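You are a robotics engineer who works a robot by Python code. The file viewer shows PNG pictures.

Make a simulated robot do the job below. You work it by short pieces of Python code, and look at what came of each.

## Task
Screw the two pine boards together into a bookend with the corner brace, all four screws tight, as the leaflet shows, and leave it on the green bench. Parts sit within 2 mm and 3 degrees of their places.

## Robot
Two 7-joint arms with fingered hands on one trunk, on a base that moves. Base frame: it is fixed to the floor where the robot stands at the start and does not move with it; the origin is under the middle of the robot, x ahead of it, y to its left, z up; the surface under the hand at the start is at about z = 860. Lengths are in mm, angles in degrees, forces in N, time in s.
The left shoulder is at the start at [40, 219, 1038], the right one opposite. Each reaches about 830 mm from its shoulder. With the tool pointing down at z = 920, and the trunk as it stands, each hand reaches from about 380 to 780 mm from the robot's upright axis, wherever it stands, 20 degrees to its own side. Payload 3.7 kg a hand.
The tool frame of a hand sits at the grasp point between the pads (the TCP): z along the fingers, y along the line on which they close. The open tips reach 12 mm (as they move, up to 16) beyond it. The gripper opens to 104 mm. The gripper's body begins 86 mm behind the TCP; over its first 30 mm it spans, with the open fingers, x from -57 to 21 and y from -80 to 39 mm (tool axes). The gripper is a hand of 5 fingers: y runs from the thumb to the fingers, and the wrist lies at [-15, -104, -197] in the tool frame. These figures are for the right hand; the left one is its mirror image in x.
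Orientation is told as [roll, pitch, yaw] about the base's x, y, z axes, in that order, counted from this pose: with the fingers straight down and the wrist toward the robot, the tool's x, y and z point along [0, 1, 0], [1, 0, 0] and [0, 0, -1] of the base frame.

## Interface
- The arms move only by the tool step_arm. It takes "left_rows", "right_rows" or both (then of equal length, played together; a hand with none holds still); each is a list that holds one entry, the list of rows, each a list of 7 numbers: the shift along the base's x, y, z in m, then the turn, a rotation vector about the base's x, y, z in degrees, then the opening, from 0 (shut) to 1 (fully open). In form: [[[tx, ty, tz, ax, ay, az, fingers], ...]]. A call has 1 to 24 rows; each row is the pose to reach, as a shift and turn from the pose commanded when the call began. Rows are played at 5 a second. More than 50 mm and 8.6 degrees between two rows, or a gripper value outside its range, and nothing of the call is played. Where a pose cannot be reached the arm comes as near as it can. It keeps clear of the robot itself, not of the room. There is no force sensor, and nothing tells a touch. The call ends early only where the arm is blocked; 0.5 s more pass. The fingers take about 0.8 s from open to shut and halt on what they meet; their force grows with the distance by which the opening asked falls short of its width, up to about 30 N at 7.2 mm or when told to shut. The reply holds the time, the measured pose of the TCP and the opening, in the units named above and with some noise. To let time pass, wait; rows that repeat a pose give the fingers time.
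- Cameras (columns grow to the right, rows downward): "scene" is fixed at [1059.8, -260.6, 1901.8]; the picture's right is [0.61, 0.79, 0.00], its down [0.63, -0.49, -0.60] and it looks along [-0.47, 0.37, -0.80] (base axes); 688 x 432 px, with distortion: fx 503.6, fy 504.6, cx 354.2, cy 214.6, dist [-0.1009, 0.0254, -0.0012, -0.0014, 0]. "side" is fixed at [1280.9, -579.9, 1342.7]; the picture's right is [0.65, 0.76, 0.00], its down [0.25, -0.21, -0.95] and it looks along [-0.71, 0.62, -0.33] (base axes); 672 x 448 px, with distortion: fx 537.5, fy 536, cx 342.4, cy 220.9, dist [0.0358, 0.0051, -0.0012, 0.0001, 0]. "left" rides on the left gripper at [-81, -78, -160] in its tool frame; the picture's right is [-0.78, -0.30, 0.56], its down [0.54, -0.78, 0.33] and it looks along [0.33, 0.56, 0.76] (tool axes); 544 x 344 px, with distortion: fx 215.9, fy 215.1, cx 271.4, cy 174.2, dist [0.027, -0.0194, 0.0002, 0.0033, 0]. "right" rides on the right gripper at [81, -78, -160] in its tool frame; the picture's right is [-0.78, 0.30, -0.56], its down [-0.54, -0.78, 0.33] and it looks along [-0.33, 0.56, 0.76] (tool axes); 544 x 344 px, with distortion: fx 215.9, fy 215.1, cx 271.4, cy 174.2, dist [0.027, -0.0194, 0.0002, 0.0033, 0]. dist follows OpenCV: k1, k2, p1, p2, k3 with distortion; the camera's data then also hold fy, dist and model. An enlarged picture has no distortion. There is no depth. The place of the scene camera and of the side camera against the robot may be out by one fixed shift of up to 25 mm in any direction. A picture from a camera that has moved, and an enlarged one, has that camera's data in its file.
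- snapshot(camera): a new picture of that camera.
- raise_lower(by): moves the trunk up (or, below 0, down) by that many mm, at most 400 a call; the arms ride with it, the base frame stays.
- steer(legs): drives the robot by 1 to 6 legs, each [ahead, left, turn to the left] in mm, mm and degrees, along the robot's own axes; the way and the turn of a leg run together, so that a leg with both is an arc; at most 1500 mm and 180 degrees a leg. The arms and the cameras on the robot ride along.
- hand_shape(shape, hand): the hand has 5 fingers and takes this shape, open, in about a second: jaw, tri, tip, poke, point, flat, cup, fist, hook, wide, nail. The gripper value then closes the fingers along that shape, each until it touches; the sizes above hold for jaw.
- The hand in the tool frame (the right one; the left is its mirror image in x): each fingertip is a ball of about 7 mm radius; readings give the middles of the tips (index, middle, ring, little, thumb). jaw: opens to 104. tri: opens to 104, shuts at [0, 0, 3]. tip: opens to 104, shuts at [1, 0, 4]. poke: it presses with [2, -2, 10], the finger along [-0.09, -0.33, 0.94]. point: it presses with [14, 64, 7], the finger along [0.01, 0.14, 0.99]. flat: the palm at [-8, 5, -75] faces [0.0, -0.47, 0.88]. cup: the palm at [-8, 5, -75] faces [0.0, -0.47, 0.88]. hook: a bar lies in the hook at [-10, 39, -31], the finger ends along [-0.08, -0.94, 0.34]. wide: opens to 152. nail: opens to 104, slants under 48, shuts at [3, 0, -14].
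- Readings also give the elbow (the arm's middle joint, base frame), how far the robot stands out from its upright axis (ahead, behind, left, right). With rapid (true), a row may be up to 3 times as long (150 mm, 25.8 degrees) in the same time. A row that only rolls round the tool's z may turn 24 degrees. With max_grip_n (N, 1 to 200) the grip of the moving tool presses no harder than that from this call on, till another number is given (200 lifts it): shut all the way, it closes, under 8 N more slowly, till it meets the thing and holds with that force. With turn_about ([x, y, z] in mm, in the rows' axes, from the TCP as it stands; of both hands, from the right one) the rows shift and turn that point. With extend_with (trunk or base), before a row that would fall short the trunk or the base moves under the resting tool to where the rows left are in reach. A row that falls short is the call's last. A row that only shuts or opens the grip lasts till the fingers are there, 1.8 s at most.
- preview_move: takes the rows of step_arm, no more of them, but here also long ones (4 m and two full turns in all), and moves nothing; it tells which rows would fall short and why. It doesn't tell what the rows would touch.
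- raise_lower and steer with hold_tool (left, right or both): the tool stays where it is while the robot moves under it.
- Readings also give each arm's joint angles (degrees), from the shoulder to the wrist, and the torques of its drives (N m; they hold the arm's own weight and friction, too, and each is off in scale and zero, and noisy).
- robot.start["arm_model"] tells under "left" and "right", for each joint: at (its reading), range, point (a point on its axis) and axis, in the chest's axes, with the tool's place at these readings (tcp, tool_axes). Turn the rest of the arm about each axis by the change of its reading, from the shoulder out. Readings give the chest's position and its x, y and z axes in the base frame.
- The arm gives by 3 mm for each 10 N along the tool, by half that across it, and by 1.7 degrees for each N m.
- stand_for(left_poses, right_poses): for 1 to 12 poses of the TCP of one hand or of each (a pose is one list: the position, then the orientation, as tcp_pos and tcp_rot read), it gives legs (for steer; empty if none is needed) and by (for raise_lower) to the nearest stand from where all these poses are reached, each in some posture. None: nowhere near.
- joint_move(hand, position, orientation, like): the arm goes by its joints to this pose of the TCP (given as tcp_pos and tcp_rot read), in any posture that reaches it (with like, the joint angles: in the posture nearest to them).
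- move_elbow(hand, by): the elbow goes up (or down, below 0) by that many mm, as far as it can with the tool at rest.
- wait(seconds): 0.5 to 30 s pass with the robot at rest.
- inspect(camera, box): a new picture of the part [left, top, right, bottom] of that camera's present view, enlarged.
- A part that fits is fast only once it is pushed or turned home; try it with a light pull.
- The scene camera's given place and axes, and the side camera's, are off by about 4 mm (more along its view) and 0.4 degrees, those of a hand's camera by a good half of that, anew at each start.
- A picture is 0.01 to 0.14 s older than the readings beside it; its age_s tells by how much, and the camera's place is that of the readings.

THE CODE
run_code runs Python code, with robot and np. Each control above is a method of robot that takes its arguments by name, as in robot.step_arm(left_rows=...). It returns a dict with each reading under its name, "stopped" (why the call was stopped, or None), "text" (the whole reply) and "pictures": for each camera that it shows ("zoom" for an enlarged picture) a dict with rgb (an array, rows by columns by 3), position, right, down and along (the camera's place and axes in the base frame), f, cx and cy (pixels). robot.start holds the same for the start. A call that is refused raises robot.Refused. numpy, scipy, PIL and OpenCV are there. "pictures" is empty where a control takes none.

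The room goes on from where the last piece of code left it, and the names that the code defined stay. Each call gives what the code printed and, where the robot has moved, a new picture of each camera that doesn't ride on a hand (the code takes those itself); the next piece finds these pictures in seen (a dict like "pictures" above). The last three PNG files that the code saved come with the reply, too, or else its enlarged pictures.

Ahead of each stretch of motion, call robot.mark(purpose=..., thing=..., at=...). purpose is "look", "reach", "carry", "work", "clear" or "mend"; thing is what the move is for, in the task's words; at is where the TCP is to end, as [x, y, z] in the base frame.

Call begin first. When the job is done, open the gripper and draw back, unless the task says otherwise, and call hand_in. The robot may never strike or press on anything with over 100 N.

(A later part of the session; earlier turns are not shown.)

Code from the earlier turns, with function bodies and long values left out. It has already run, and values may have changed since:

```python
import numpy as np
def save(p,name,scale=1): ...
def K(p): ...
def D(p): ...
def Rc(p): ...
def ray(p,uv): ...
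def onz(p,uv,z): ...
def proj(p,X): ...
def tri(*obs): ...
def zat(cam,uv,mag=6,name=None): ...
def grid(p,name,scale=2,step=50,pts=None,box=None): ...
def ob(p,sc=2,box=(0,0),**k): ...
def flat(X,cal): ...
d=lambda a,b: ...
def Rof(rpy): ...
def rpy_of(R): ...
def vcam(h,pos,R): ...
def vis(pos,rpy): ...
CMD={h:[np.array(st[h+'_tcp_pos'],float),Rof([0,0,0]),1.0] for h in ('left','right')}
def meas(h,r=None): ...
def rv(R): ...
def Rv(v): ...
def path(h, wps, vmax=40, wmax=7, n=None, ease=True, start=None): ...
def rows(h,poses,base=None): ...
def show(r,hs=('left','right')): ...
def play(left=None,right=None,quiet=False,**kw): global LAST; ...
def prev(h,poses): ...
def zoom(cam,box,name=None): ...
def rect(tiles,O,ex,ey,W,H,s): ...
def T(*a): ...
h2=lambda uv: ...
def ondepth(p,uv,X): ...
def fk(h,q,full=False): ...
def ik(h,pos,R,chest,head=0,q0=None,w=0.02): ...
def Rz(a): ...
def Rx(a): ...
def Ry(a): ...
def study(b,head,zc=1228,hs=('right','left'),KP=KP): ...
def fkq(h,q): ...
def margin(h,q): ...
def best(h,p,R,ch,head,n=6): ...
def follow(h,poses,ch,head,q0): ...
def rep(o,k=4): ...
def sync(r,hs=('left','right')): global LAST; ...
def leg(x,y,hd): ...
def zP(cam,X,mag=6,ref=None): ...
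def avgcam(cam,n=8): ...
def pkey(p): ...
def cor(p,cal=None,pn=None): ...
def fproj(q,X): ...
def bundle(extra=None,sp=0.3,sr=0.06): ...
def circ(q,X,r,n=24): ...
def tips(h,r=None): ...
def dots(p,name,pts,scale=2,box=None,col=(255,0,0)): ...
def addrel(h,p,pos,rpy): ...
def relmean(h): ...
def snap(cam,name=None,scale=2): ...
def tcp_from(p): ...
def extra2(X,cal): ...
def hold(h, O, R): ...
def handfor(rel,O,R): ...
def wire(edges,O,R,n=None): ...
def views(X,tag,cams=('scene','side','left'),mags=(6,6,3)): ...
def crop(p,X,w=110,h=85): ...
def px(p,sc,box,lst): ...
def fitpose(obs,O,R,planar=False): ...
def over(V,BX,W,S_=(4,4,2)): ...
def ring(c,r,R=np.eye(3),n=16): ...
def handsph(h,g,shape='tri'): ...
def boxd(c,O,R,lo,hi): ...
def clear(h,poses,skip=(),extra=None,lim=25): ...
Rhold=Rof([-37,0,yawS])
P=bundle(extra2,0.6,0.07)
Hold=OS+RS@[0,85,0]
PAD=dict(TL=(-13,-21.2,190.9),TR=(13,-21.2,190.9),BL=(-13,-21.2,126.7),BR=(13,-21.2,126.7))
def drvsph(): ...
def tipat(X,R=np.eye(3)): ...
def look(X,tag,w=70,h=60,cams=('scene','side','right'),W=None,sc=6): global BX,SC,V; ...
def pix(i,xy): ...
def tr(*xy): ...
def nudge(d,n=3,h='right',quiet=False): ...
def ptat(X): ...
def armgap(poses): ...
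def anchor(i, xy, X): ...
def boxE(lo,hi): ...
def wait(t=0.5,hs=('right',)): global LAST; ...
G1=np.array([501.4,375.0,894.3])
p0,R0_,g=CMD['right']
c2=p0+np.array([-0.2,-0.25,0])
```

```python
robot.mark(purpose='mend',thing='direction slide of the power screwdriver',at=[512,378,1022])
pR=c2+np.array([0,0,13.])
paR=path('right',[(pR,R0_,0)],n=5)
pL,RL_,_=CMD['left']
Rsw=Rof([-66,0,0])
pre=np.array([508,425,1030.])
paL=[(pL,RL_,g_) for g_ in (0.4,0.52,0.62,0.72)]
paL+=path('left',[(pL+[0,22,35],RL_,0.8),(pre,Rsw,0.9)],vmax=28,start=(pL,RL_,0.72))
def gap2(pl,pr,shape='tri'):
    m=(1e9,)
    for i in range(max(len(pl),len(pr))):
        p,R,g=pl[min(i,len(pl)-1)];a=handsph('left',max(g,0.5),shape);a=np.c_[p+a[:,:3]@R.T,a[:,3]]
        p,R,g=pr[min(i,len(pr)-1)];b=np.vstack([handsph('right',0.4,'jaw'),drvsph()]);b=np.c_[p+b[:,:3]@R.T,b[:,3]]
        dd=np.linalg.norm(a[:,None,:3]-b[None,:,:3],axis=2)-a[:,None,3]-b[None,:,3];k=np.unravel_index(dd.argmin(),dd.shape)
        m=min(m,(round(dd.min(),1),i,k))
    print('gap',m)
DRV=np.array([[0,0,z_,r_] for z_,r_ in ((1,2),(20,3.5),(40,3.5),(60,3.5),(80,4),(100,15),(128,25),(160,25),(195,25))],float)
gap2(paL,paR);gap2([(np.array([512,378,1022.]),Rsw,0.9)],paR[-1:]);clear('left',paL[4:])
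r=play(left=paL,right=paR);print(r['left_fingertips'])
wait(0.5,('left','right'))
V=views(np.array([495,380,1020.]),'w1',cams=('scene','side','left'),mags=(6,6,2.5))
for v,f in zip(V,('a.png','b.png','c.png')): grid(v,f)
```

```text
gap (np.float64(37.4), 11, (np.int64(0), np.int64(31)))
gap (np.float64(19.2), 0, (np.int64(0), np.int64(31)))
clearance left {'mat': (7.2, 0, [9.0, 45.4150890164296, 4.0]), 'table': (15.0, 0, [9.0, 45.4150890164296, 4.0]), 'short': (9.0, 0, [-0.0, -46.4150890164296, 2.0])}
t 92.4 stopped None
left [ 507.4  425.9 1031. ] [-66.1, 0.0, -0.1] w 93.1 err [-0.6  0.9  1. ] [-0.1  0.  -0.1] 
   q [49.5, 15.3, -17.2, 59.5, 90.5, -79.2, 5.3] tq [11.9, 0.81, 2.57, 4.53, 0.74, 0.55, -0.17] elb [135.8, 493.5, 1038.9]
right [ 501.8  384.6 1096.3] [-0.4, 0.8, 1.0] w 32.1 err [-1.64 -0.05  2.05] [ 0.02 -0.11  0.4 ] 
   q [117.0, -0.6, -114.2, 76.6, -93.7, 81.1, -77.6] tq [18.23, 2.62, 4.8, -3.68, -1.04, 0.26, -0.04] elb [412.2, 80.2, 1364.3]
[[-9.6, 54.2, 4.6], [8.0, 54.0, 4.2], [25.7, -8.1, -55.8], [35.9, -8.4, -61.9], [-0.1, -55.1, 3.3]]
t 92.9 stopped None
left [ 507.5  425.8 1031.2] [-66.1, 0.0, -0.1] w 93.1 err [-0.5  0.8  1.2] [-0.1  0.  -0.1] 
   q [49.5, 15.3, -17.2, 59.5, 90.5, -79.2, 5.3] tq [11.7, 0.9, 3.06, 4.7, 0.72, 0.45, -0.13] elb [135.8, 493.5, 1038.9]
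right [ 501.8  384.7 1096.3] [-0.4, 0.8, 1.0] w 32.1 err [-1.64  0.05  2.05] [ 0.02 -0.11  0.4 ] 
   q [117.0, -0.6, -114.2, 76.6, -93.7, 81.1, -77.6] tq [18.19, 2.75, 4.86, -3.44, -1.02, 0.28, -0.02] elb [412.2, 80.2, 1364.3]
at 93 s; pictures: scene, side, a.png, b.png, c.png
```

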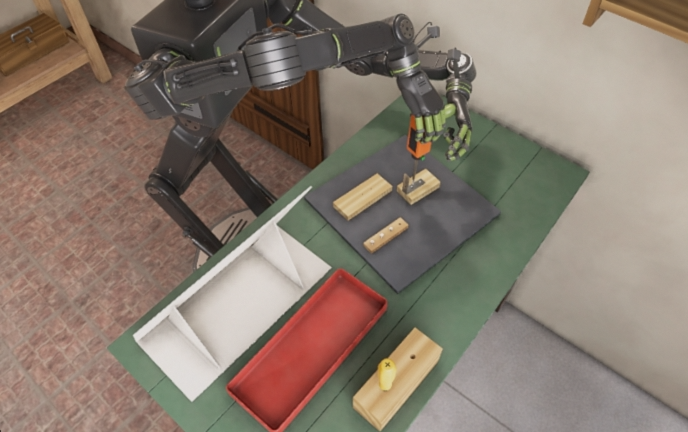

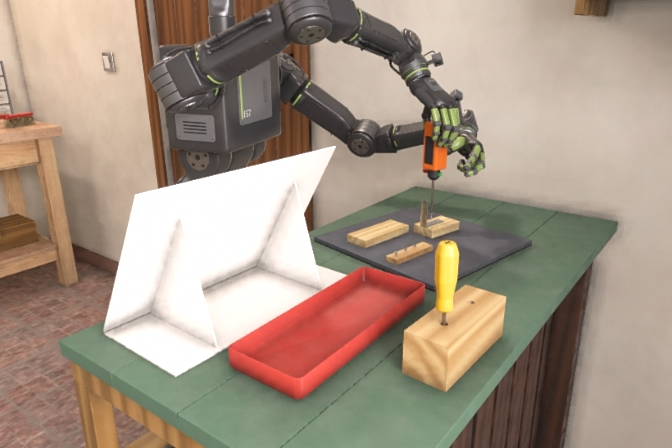

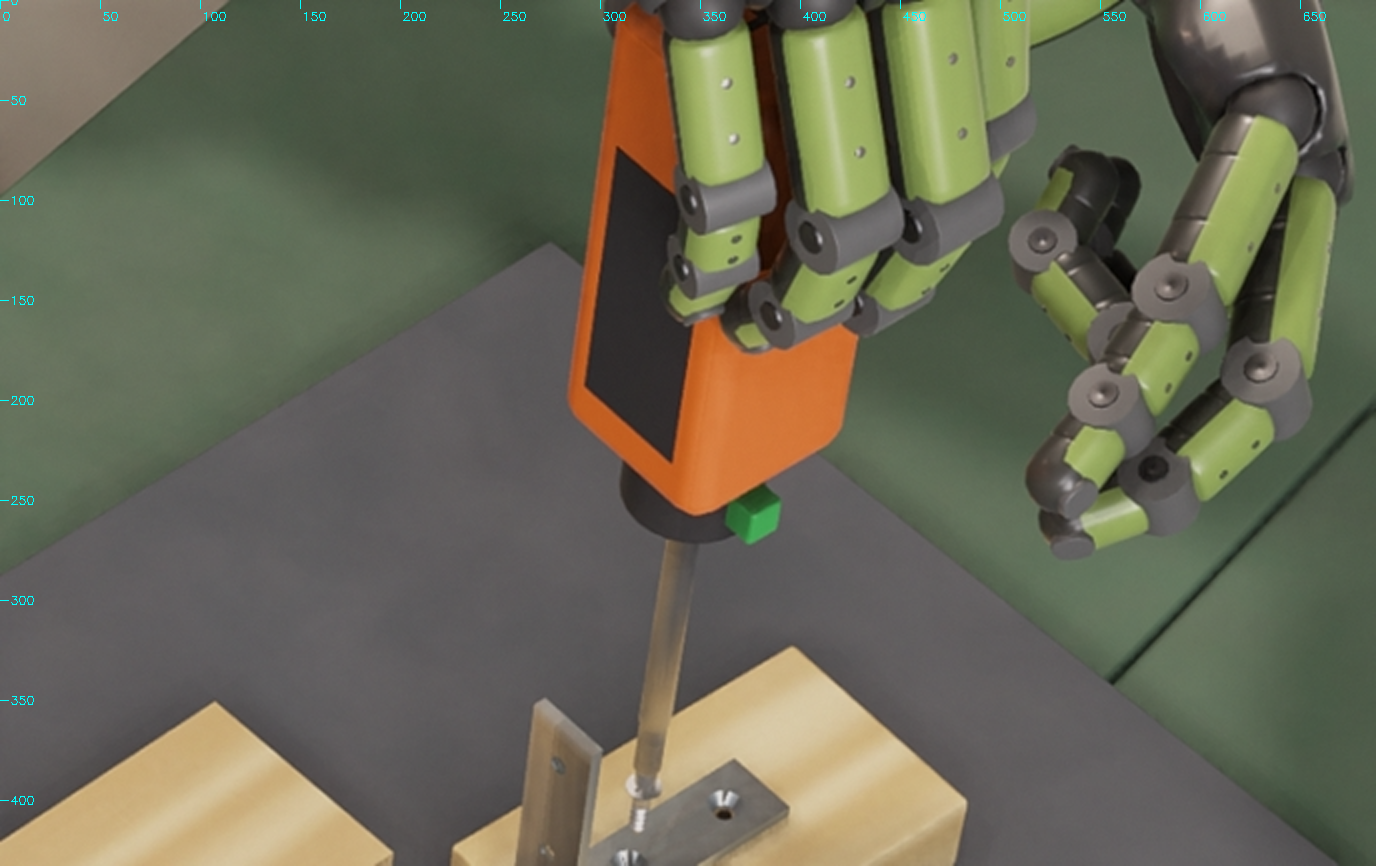

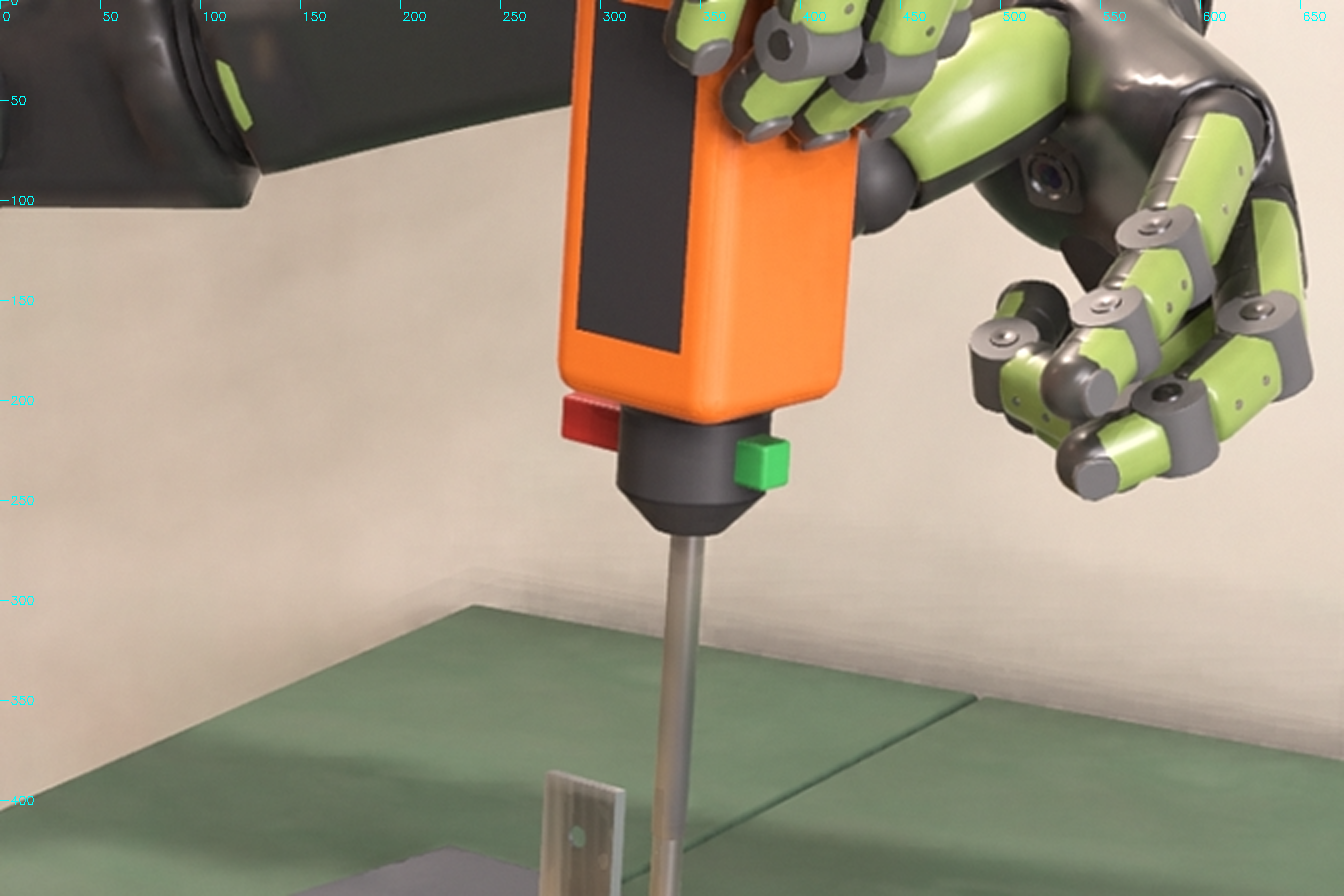

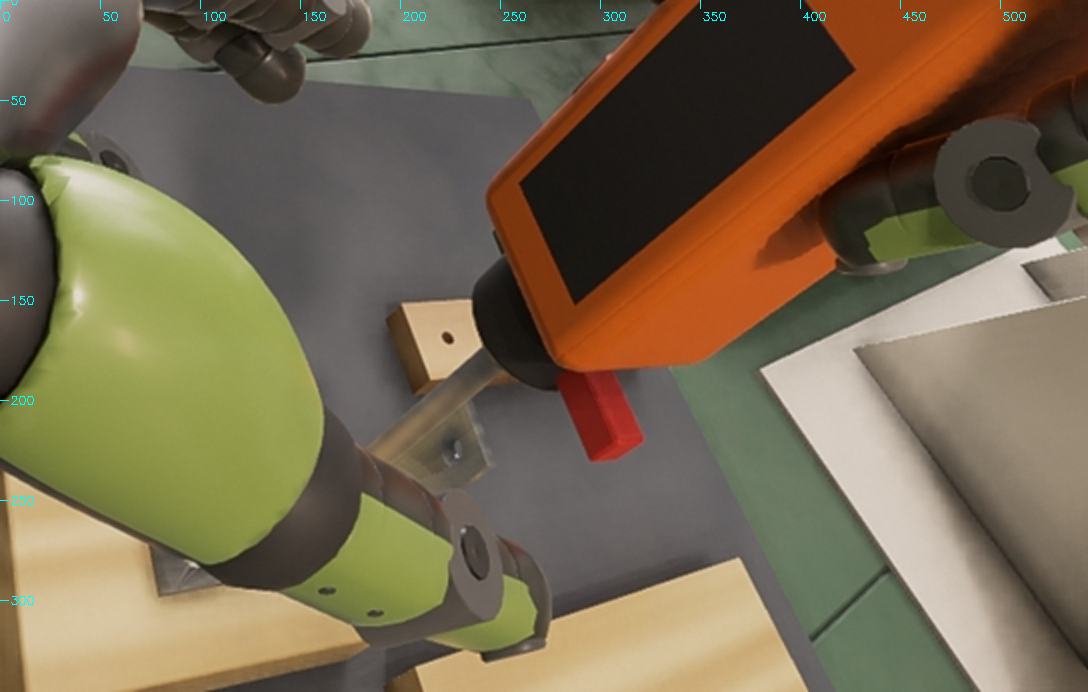

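```python
ge=T((V[0],(765,523)),(V[1],(778,463)));print('green',ge)
o=px(V[0],2,(0,0),[(PAD['BL'],(585,385)),(PAD['BR'],(672,463)),(PAD['TL'],(618,146))])+px(V[1],2,(0,0),[(PAD['BL'],(576,328)),(PAD['BR'],(680,353))])
o+=px(V[2],2,(0,0),[((13,21.2,126.7),(519,183)),((-13,21.2,126.7),(576,305)),((-13,21.2,190.9),(855,69))])+px(V[0],2,(0,0),[((0,0,2.4),(644,786))])
Od,Rd=fitpose(o,np.array([501.4,375,917.]),np.eye(3));print(Od,rv(Rd),Rd.T@(ge[0]-Od))
gl=Rd.T@(ge[0]-Od)
o_,d_=ray(cor(V[2]),h2((617,450)))
red=o_+d_*((Od+Rd@[0,0,gl[2]]-o_)@Rd[:,1])/(d_@Rd[:,1]);print('red',red,Rd.T@(red-Od))
print(tips('left'),tcp_from(V[2])[0])
```

```text
green (array([ 523.69,  375.1 , 1023.43]), [0.2, 0.2])
res [ 0.5 -0.3 -0.  -0.   0.8 -0.6  0.5  0.8 -0.5  1.3  0.8  0.2 -0.1  0.3  0.8 -0.4 -0.   0.3]
[500.53 376.55 919.4 ] [-0.06  0.85 -1.67] [ 21.66  -0.91 104.36]
red [ 471.92  377.52 1022.83] [-30.16   0.   103.  ]
[[ 561.69  417.61 1038.11]
 [ 561.5   425.11 1022.18]
 [ 499.51  487.24 1030.31]
 [ 499.22  496.95 1023.46]
 [ 452.39  422.84 1029.95]] [ 506.72  425.76 1030.22]
at 93 s; pictures: none, as the robot has not moved
```

```python
pL=CMD['left'][0];a0=pL+np.array([7,-45.5,-6.5])
paL=path('left',[(a0+[-2,10,1.5],Rsw,0.9),(a0,Rsw,0.9)],vmax=16)+[(a0+[x_,0,0],Rsw,0.9) for x_ in (3,6,9,12,14.5,15.5)]
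gap2(paL,[tuple(CMD['right'])])
robot.mark(purpose='work',thing='direction slide of the power screwdriver',at=(a0+[15.5,0,0]).tolist())
r=play(left=paL);show(r,('right',));print(r['left_fingertips'])
V=views(np.array([495,380,1020.]),'w2',cams=('side','left'),mags=(6,2.5))
for v,f in zip(V,('a.png','b.png')): grid(v,f)
```

```text
gap (np.float64(3.3), 10, (np.int64(0), np.int64(31)))
t 95.5 stopped None
left [ 529.4  379.6 1023.9] [-66.0, 0.0, -0.1] w 94.0 err [-1.1  0.1  0.4] [-0.  -0.  -0.1] 
   q [48.6, 10.7, -19.5, 61.0, 87.3, -74.8, 7.5] tq [12.46, -0.74, 2.81, 4.46, 0.64, 1.09, -0.13] elb [149.9, 470.6, 1033.5]
t 95.5 stopped None
right [ 503.   383.  1096.6] [-0.4, 0.4, 0.8] w 32.1 err [-0.44 -1.65  2.35] [ 0.02 -0.51  0.2 ] 
   q [117.0, -0.7, -114.4, 76.7, -93.9, 81.1, -77.4] tq [17.92, 1.14, 5.9, -2.91, -0.38, 0.06, -0.07] elb [412.2, 80.2, 1364.3]
[[-9.6, 54.2, 4.6], [8.0, 54.0, 4.2], [25.7, -8.1, -55.8], [35.9, -8.4, -61.9], [-0.1, -55.1, 3.3]]
at 95 s; pictures: scene, side, a.png, b.png
```

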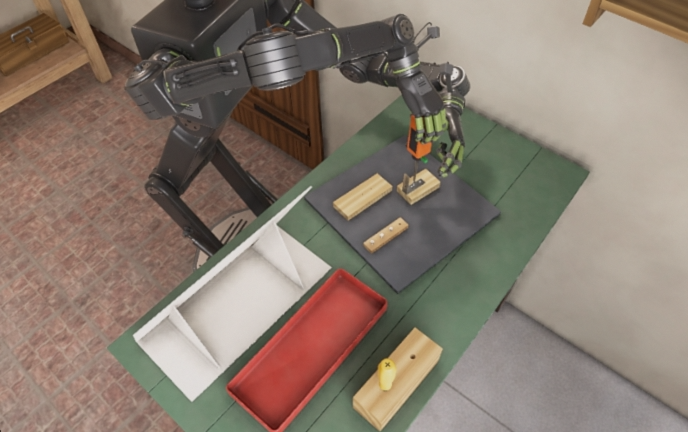

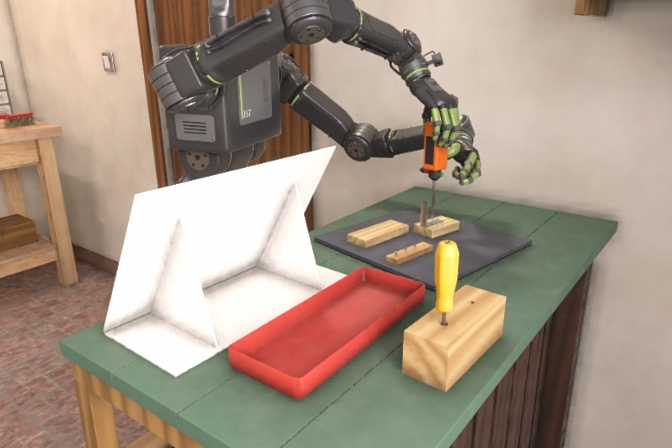

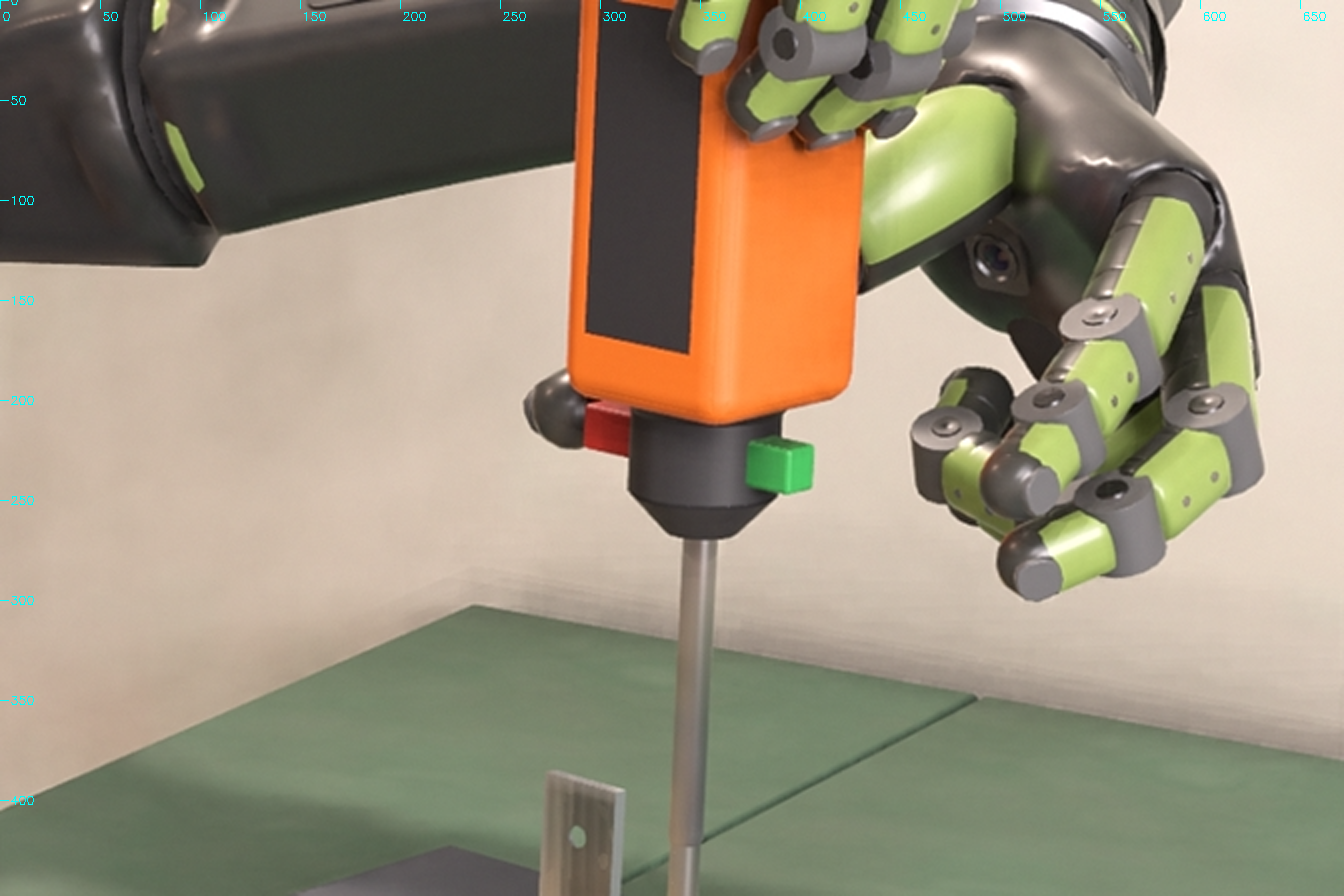

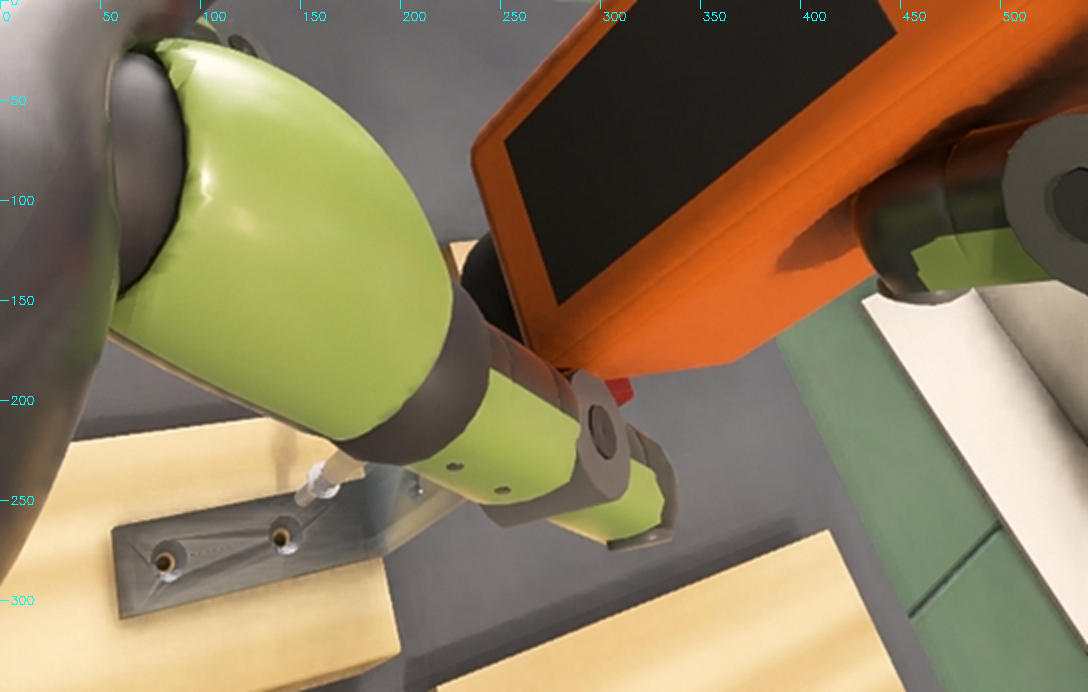

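```python
r=play(left=[(a0+[x_,0,0],Rsw,0.9) for x_ in (17.5,19.5,20.5)]);show(r,('right',))
V=views(np.array([495,380,1020.]),'w3',cams=('side','scene'),mags=(6,6))
for v,f in zip(V,('a.png','b.png')): grid(v,f)
```

```text
t 96.6 stopped None
left [ 533.6  379.1 1023.8] [-66.0, -0.1, -0.1] w 93.2 err [-1.9 -0.4  0.3] [-0.  -0.1 -0.1] 
   q [49.4, 10.2, -19.5, 59.3, 87.2, -74.7, 6.6] tq [12.99, -1.18, 3.22, 5.1, 0.79, 1.43, -0.06] elb [151.7, 470.7, 1036.2]
t 96.6 stopped None
right [ 504.1  383.6 1097.4] [-0.5, 0.2, 0.7] w 32.2 err [ 0.66 -1.05  3.15] [-0.08 -0.71  0.1 ] 
   q [117.1, -0.7, -114.4, 76.6, -94.0, 81.2, -77.3] tq [17.47, 0.57, 6.26, -2.3, 0.03, -0.27, -0.09] elb [409.9, 78.8, 1364.4]
at 97 s; pictures: scene, side, a.png, b.png
```

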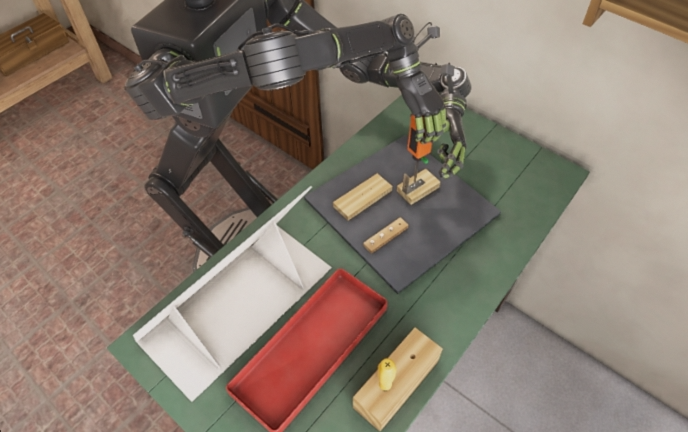

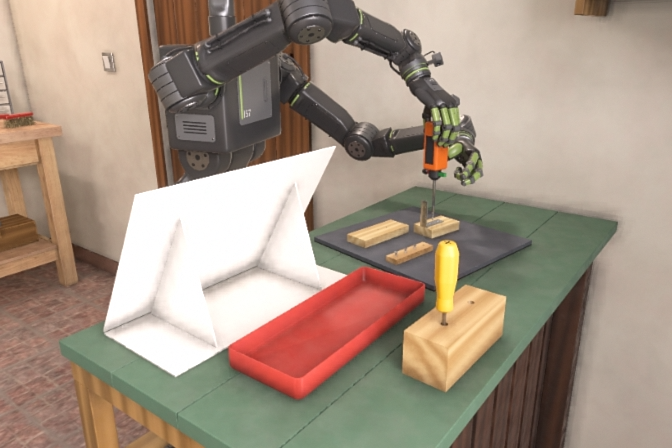

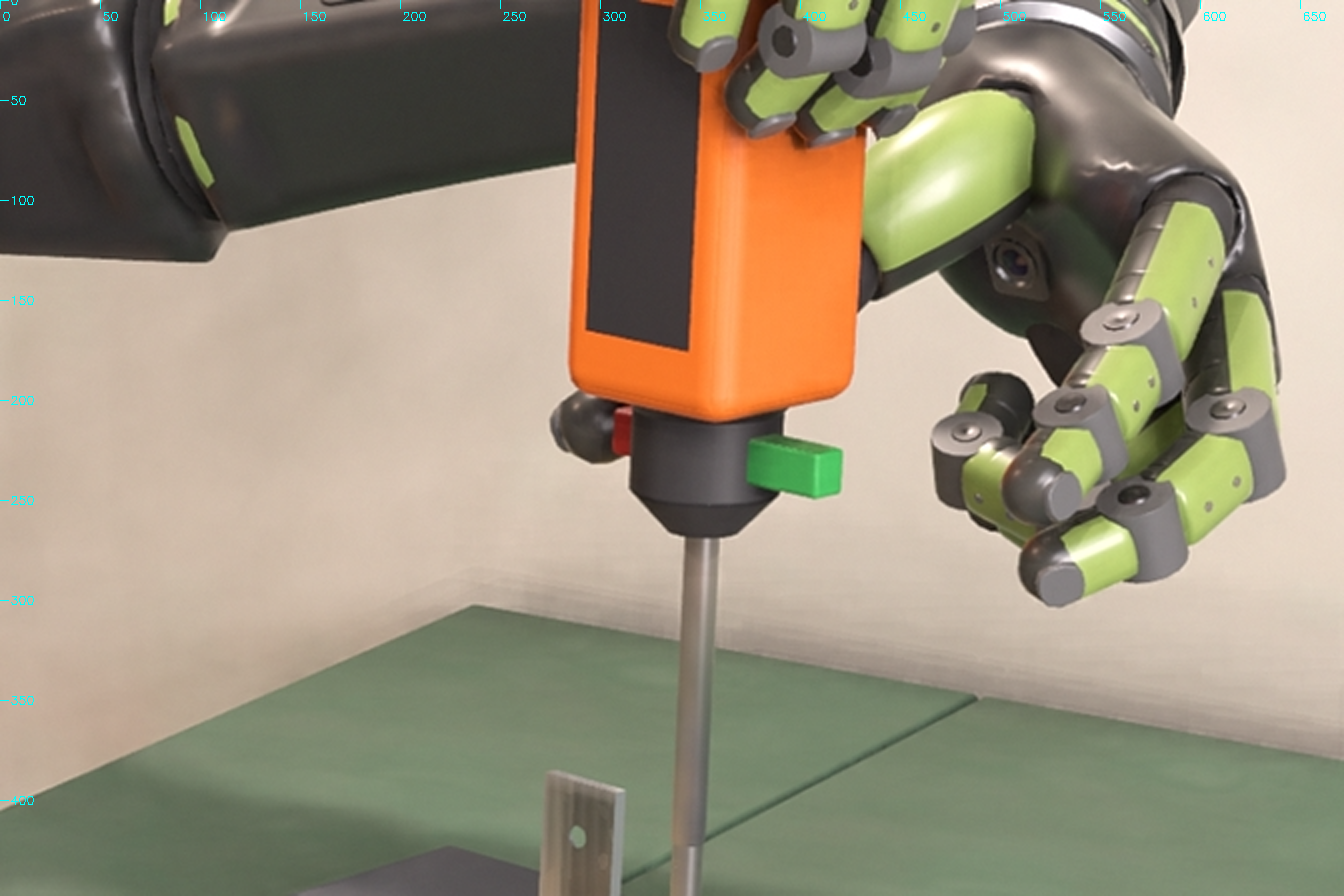

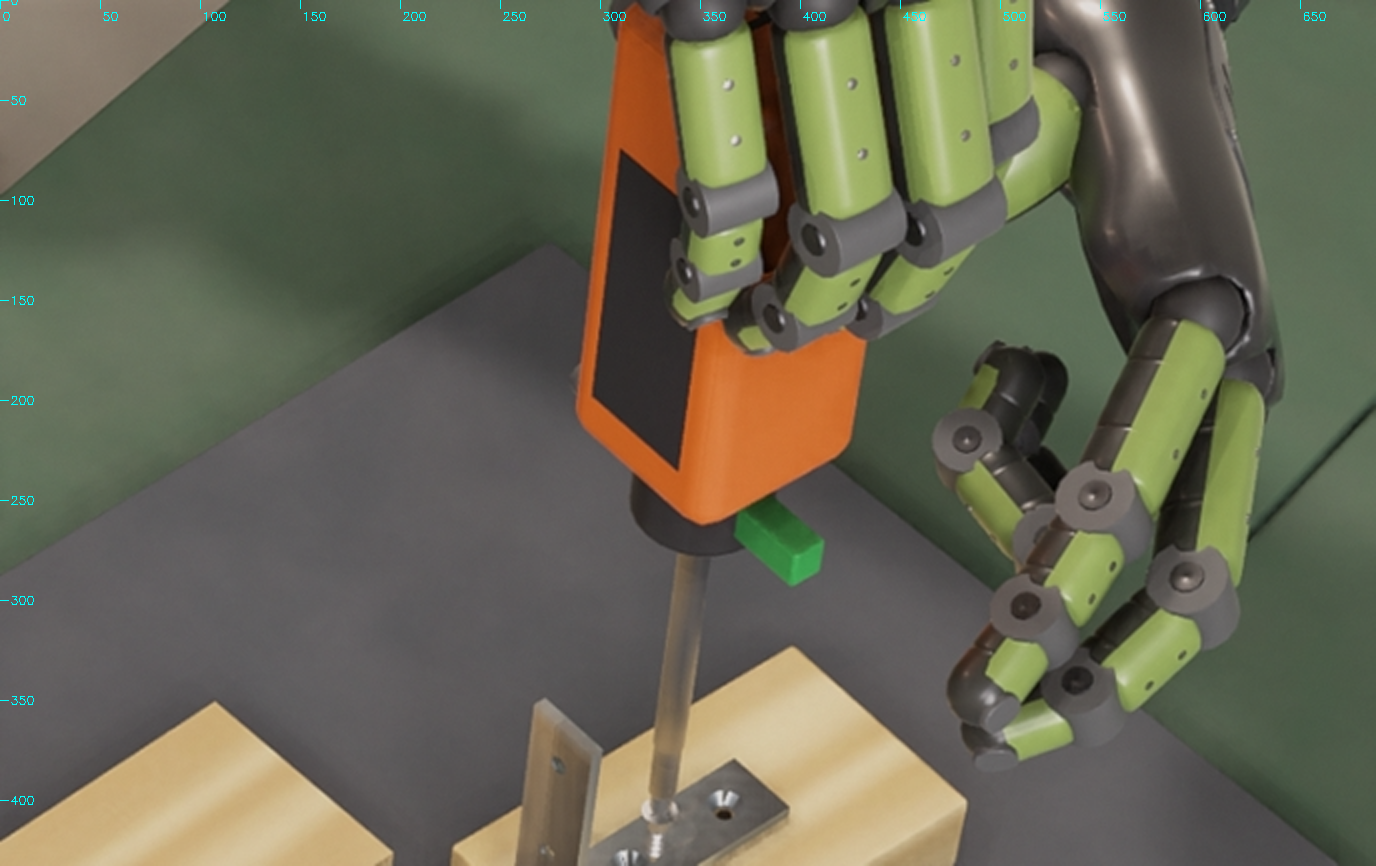

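```python
q=cor(V[1]);cA=onz(q,h2((793,646)),894.2);cB=onz(q,h2((967,801)),894.2);print(cA,cB,P['Smp'],P['Spp'])
sh=(cA+cB-P['Smp']-P['Spp'])/2;print(sh)
HL2=Hold+np.array([sh[0]+0.6,sh[1],0.2])
robot.mark(purpose='reach',thing='short pine board',at=HL2.tolist())
paL=path('left',[(a0+[4,3,0],Rsw,0.9),([508,432,1015],Rof([-60,0,-0.5]),0.85),(HL2+[0,12,28],Rhold,0.76),(HL2,Rhold,0.7)],vmax=26)
gap2(paL,[tuple(CMD['right'])]);clear('left',paL)
paL+=[(HL2,Rhold,g_) for g_ in (0.64,0.59,0.55,0.51,0.46,0.3,0.0)]
r=play(left=paL);print(r['left_fingertips'])
wait(0.5)
look(G1+[0,0,10],'q15',cams=('scene','side','left'))
```

```text
[473.85 449.13 894.2 ] [531.06 447.97 894.2 ] [476.34 448.38 894.23] [533.69 447.14 893.96]
[-2.56  0.79  0.11]
gap (np.float64(7.9), 0, (np.int64(0), np.int64(31)))
clearance left {'short': (5.3, 9, [-8.0, 43.4, 4.0]), 'mat': (-0.8, 9, [9.0, 43.4, 4.0]), 'table': (7.0, 9, [9.0, 43.4, 4.0])}
t 101.0 stopped None
left [501.6 432.6 889. ] [-37.2, -0.4, -1.4] w 47.4 err [-0.94 -1.27 -0.1 ] [-0.21 -0.4  -0.06] 
   q [43.8, 17.2, -28.7, 62.8, 73.3, -67.5, -7.3] tq [10.71, 1.24, 3.24, 4.36, 0.31, 0.41, -0.08] elb [114.7, 489.3, 1015.4]
[[-8.4, 35.8, 3.7], [8.5, 36.3, 3.7], [24.6, -5.8, -64.0], [36.8, -5.7, -69.7], [0.3, -29.6, 2.5]]
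t 101.5 stopped None
right [ 503.   384.7 1096.3] [-0.5, 0.9, 0.8] w 31.7 err [-0.44  0.05  2.05] [-0.09 -0.01  0.2 ] 
   q [116.9, -0.7, -114.2, 76.5, -93.7, 81.1, -77.6] tq [18.2, 2.59, 4.85, -3.46, -1.03, 0.28, -0.04] elb [406.0, 76.6, 1362.2]
at 102 s; pictures: scene, side, a.png, b.png, c.png
```

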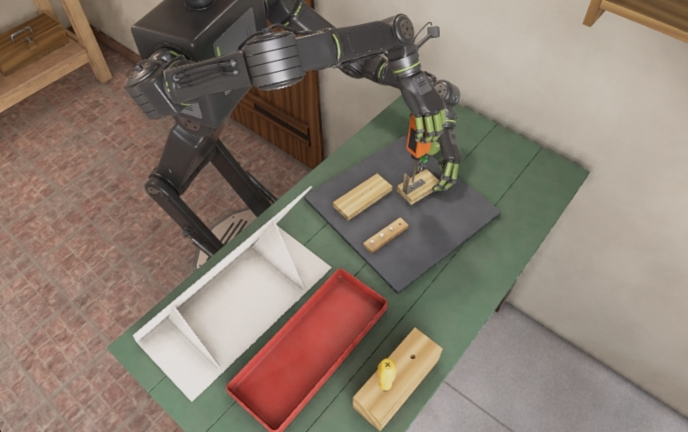

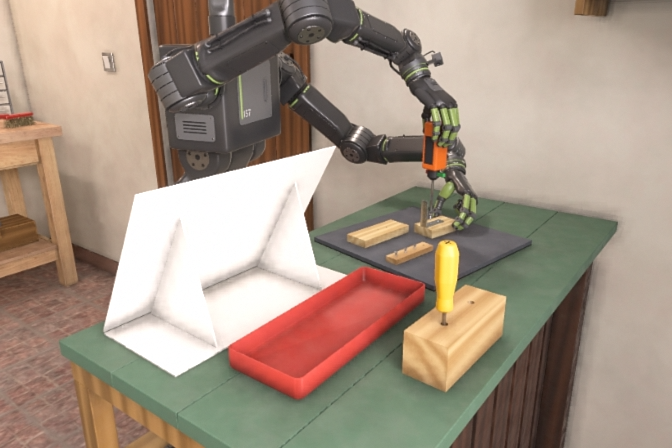

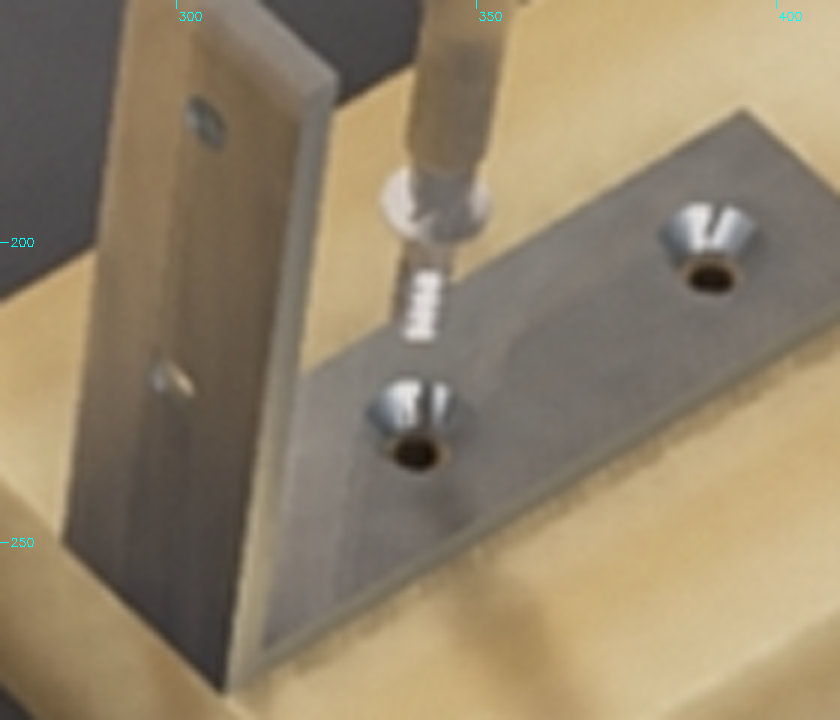

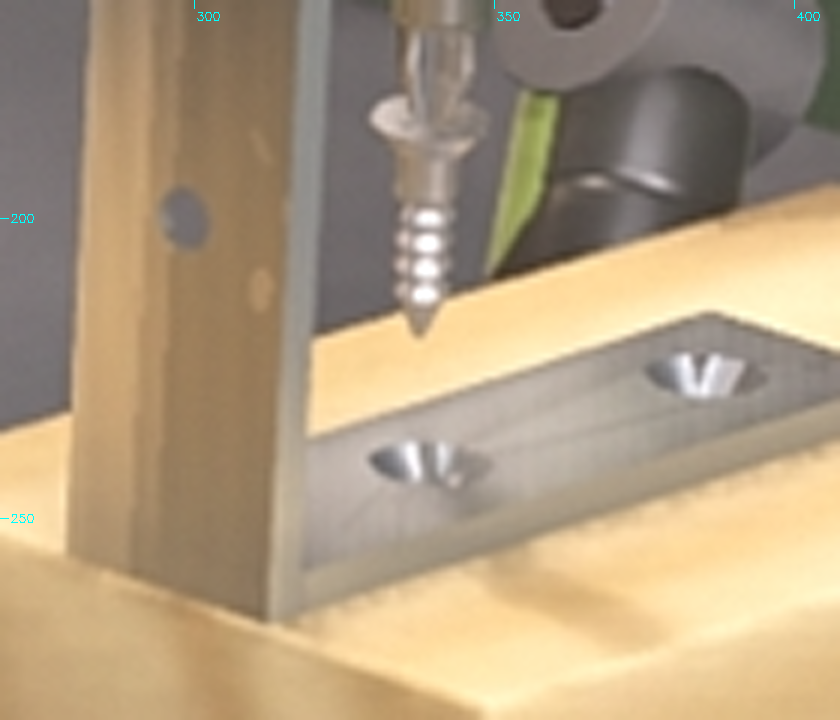

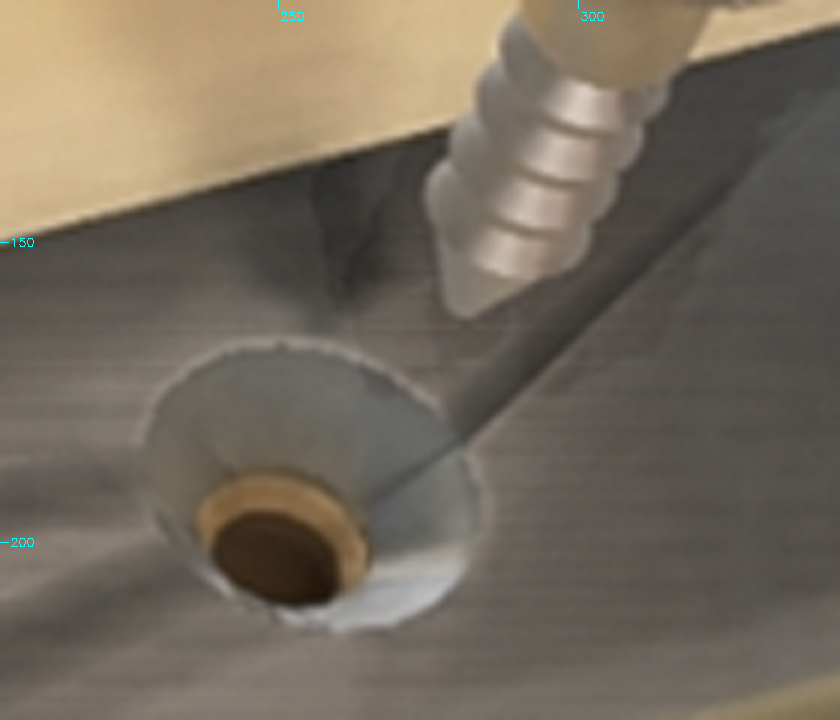

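```python
G1=onz(cor(V[0]),pix(0,(415,454)),894.3);print(G1)
qL,e=anchor(2,(275,559),G1);print(e)
pt=tri((cor(V[1]),pix(1,(418,336))),(qL,pix(2,(464,314))));print(pt[0]-G1,pt[1],tr((437,204),(428,118))[0]-G1)
p0,R0_,g=CMD['right'];c0=p0-(pt[0]-G1)
robot.mark(purpose='work',thing='first screw',at=(c0+[0,0,-15]).tolist())
play(right=[(c0+[0,0,z_],R0_,g) for z_ in (8,4.5,2,0.5,0,0)])
look(G1+[0,0,8],'q16',cams=('scene','side','left'),W=np.array([G1+[0,0,z_] for z_ in np.arange(0,30,1.)]))
```

```text
[501.65 375.25 894.3 ]
[-5.22 -2.86]
[-0.86 -0.88 12.28] [0.2, 0.2] [-0.54 -1.06 27.82]
t 102.9 stopped None
right [ 503.9  385.9 1083.8] [-0.5, 0.8, 0.8] w 31.7 err [-0.4   0.37  1.83] [-0.08 -0.11  0.2 ] 
   q [115.8, -0.9, -114.9, 76.7, -94.6, 80.3, -76.6] tq [17.69, 1.98, 4.82, -3.67, -1.06, 0.26, 0.03] elb [413.1, 81.0, 1354.6]
at 103 s; pictures: scene, side, a.png, b.png, c.png
```

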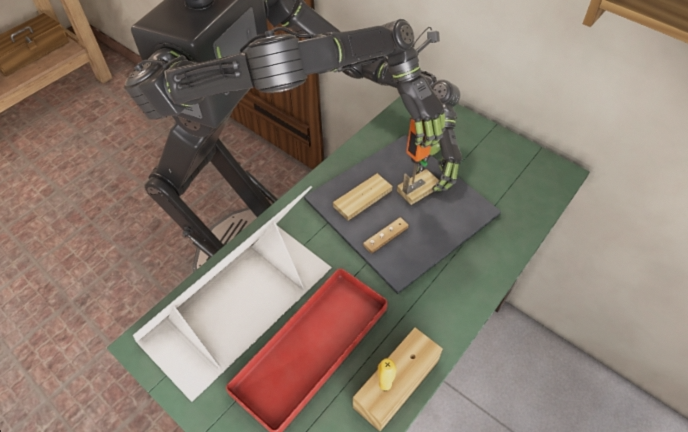

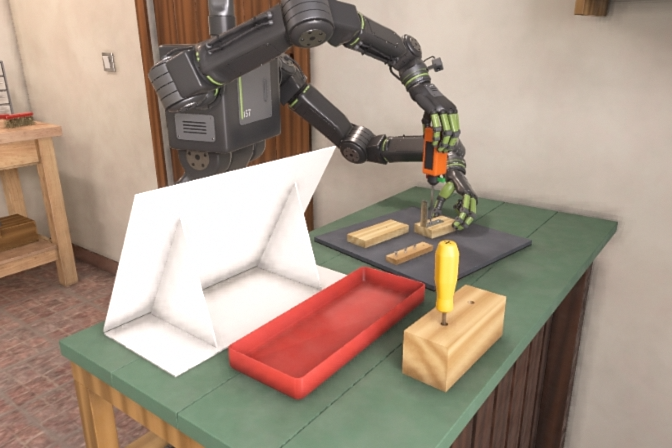

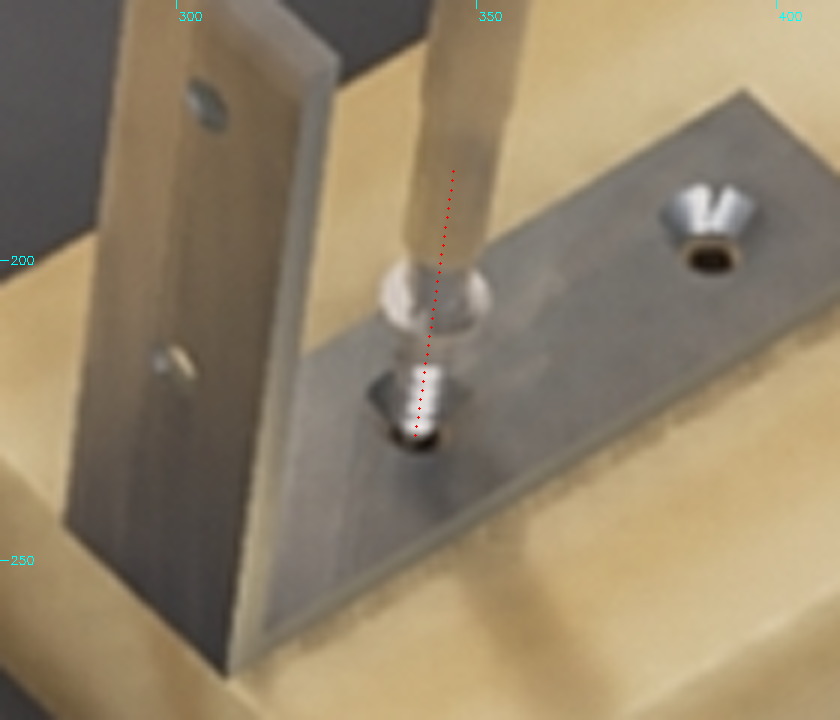

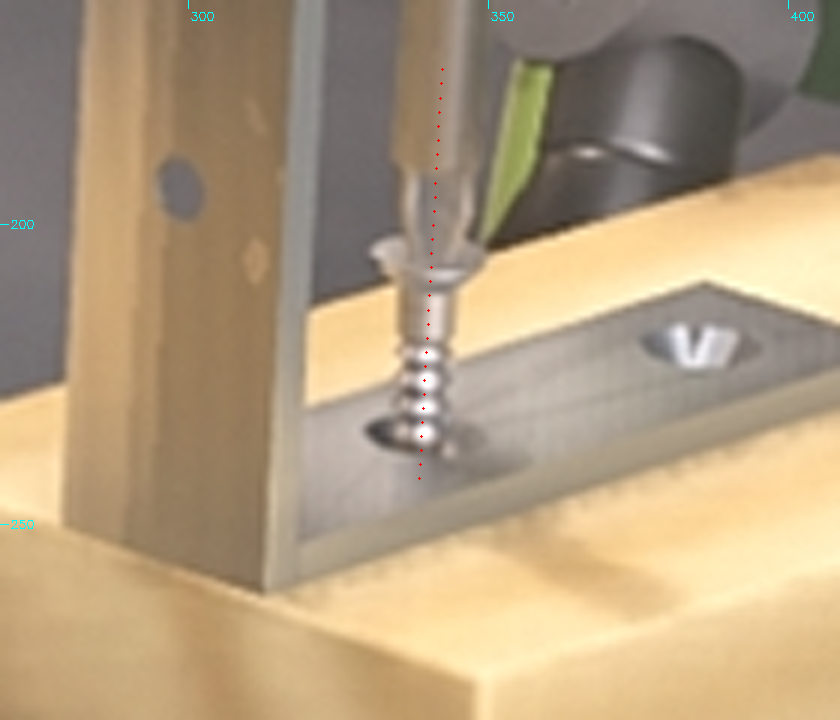

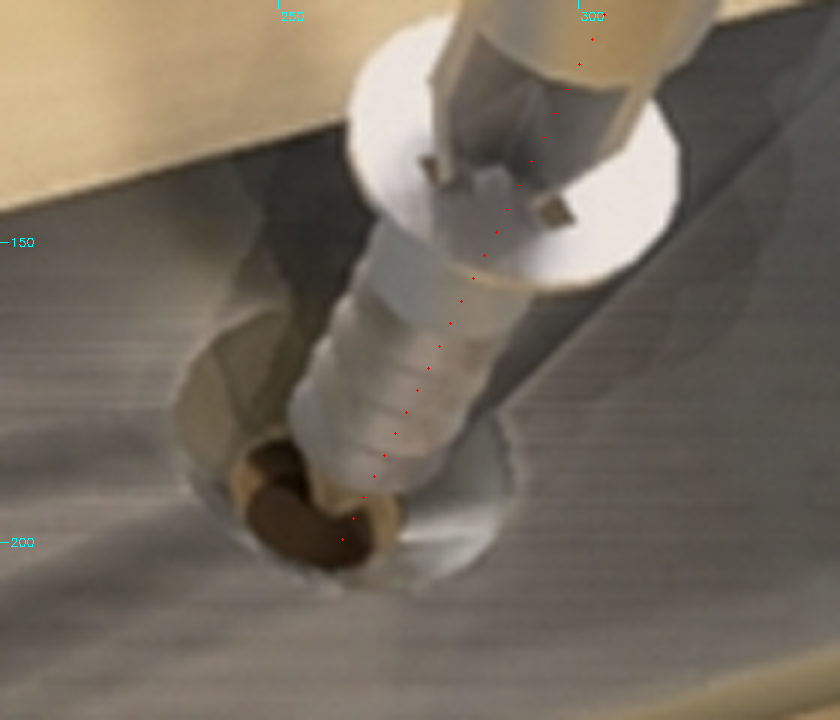

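```python
r=play(right=[(c0+[0,0,z_],R0_,g) for z_ in (-2.5,-5.5,-8.5,-9,-9,-9,-5)])
look(G1+[0,0,8],'q17',cams=('scene','side','left'),W=np.array([G1+[0,0,z_] for z_ in np.arange(0,30,1.)]))
```

```text
t 104.7 stopped None
right [ 503.   385.8 1080.8] [-0.2, 0.8, 0.8] w 32.1 err [-1.3   0.27  3.83] [ 0.22 -0.1   0.2 ] 
   q [115.3, -1.1, -115.0, 76.5, -94.9, 80.1, -76.4] tq [15.95, 2.58, 3.87, -2.18, -0.55, 0.36, -0.11] elb [412.0, 85.5, 1352.8]
at 106 s; pictures: scene, side, a.png, b.png, c.png
```

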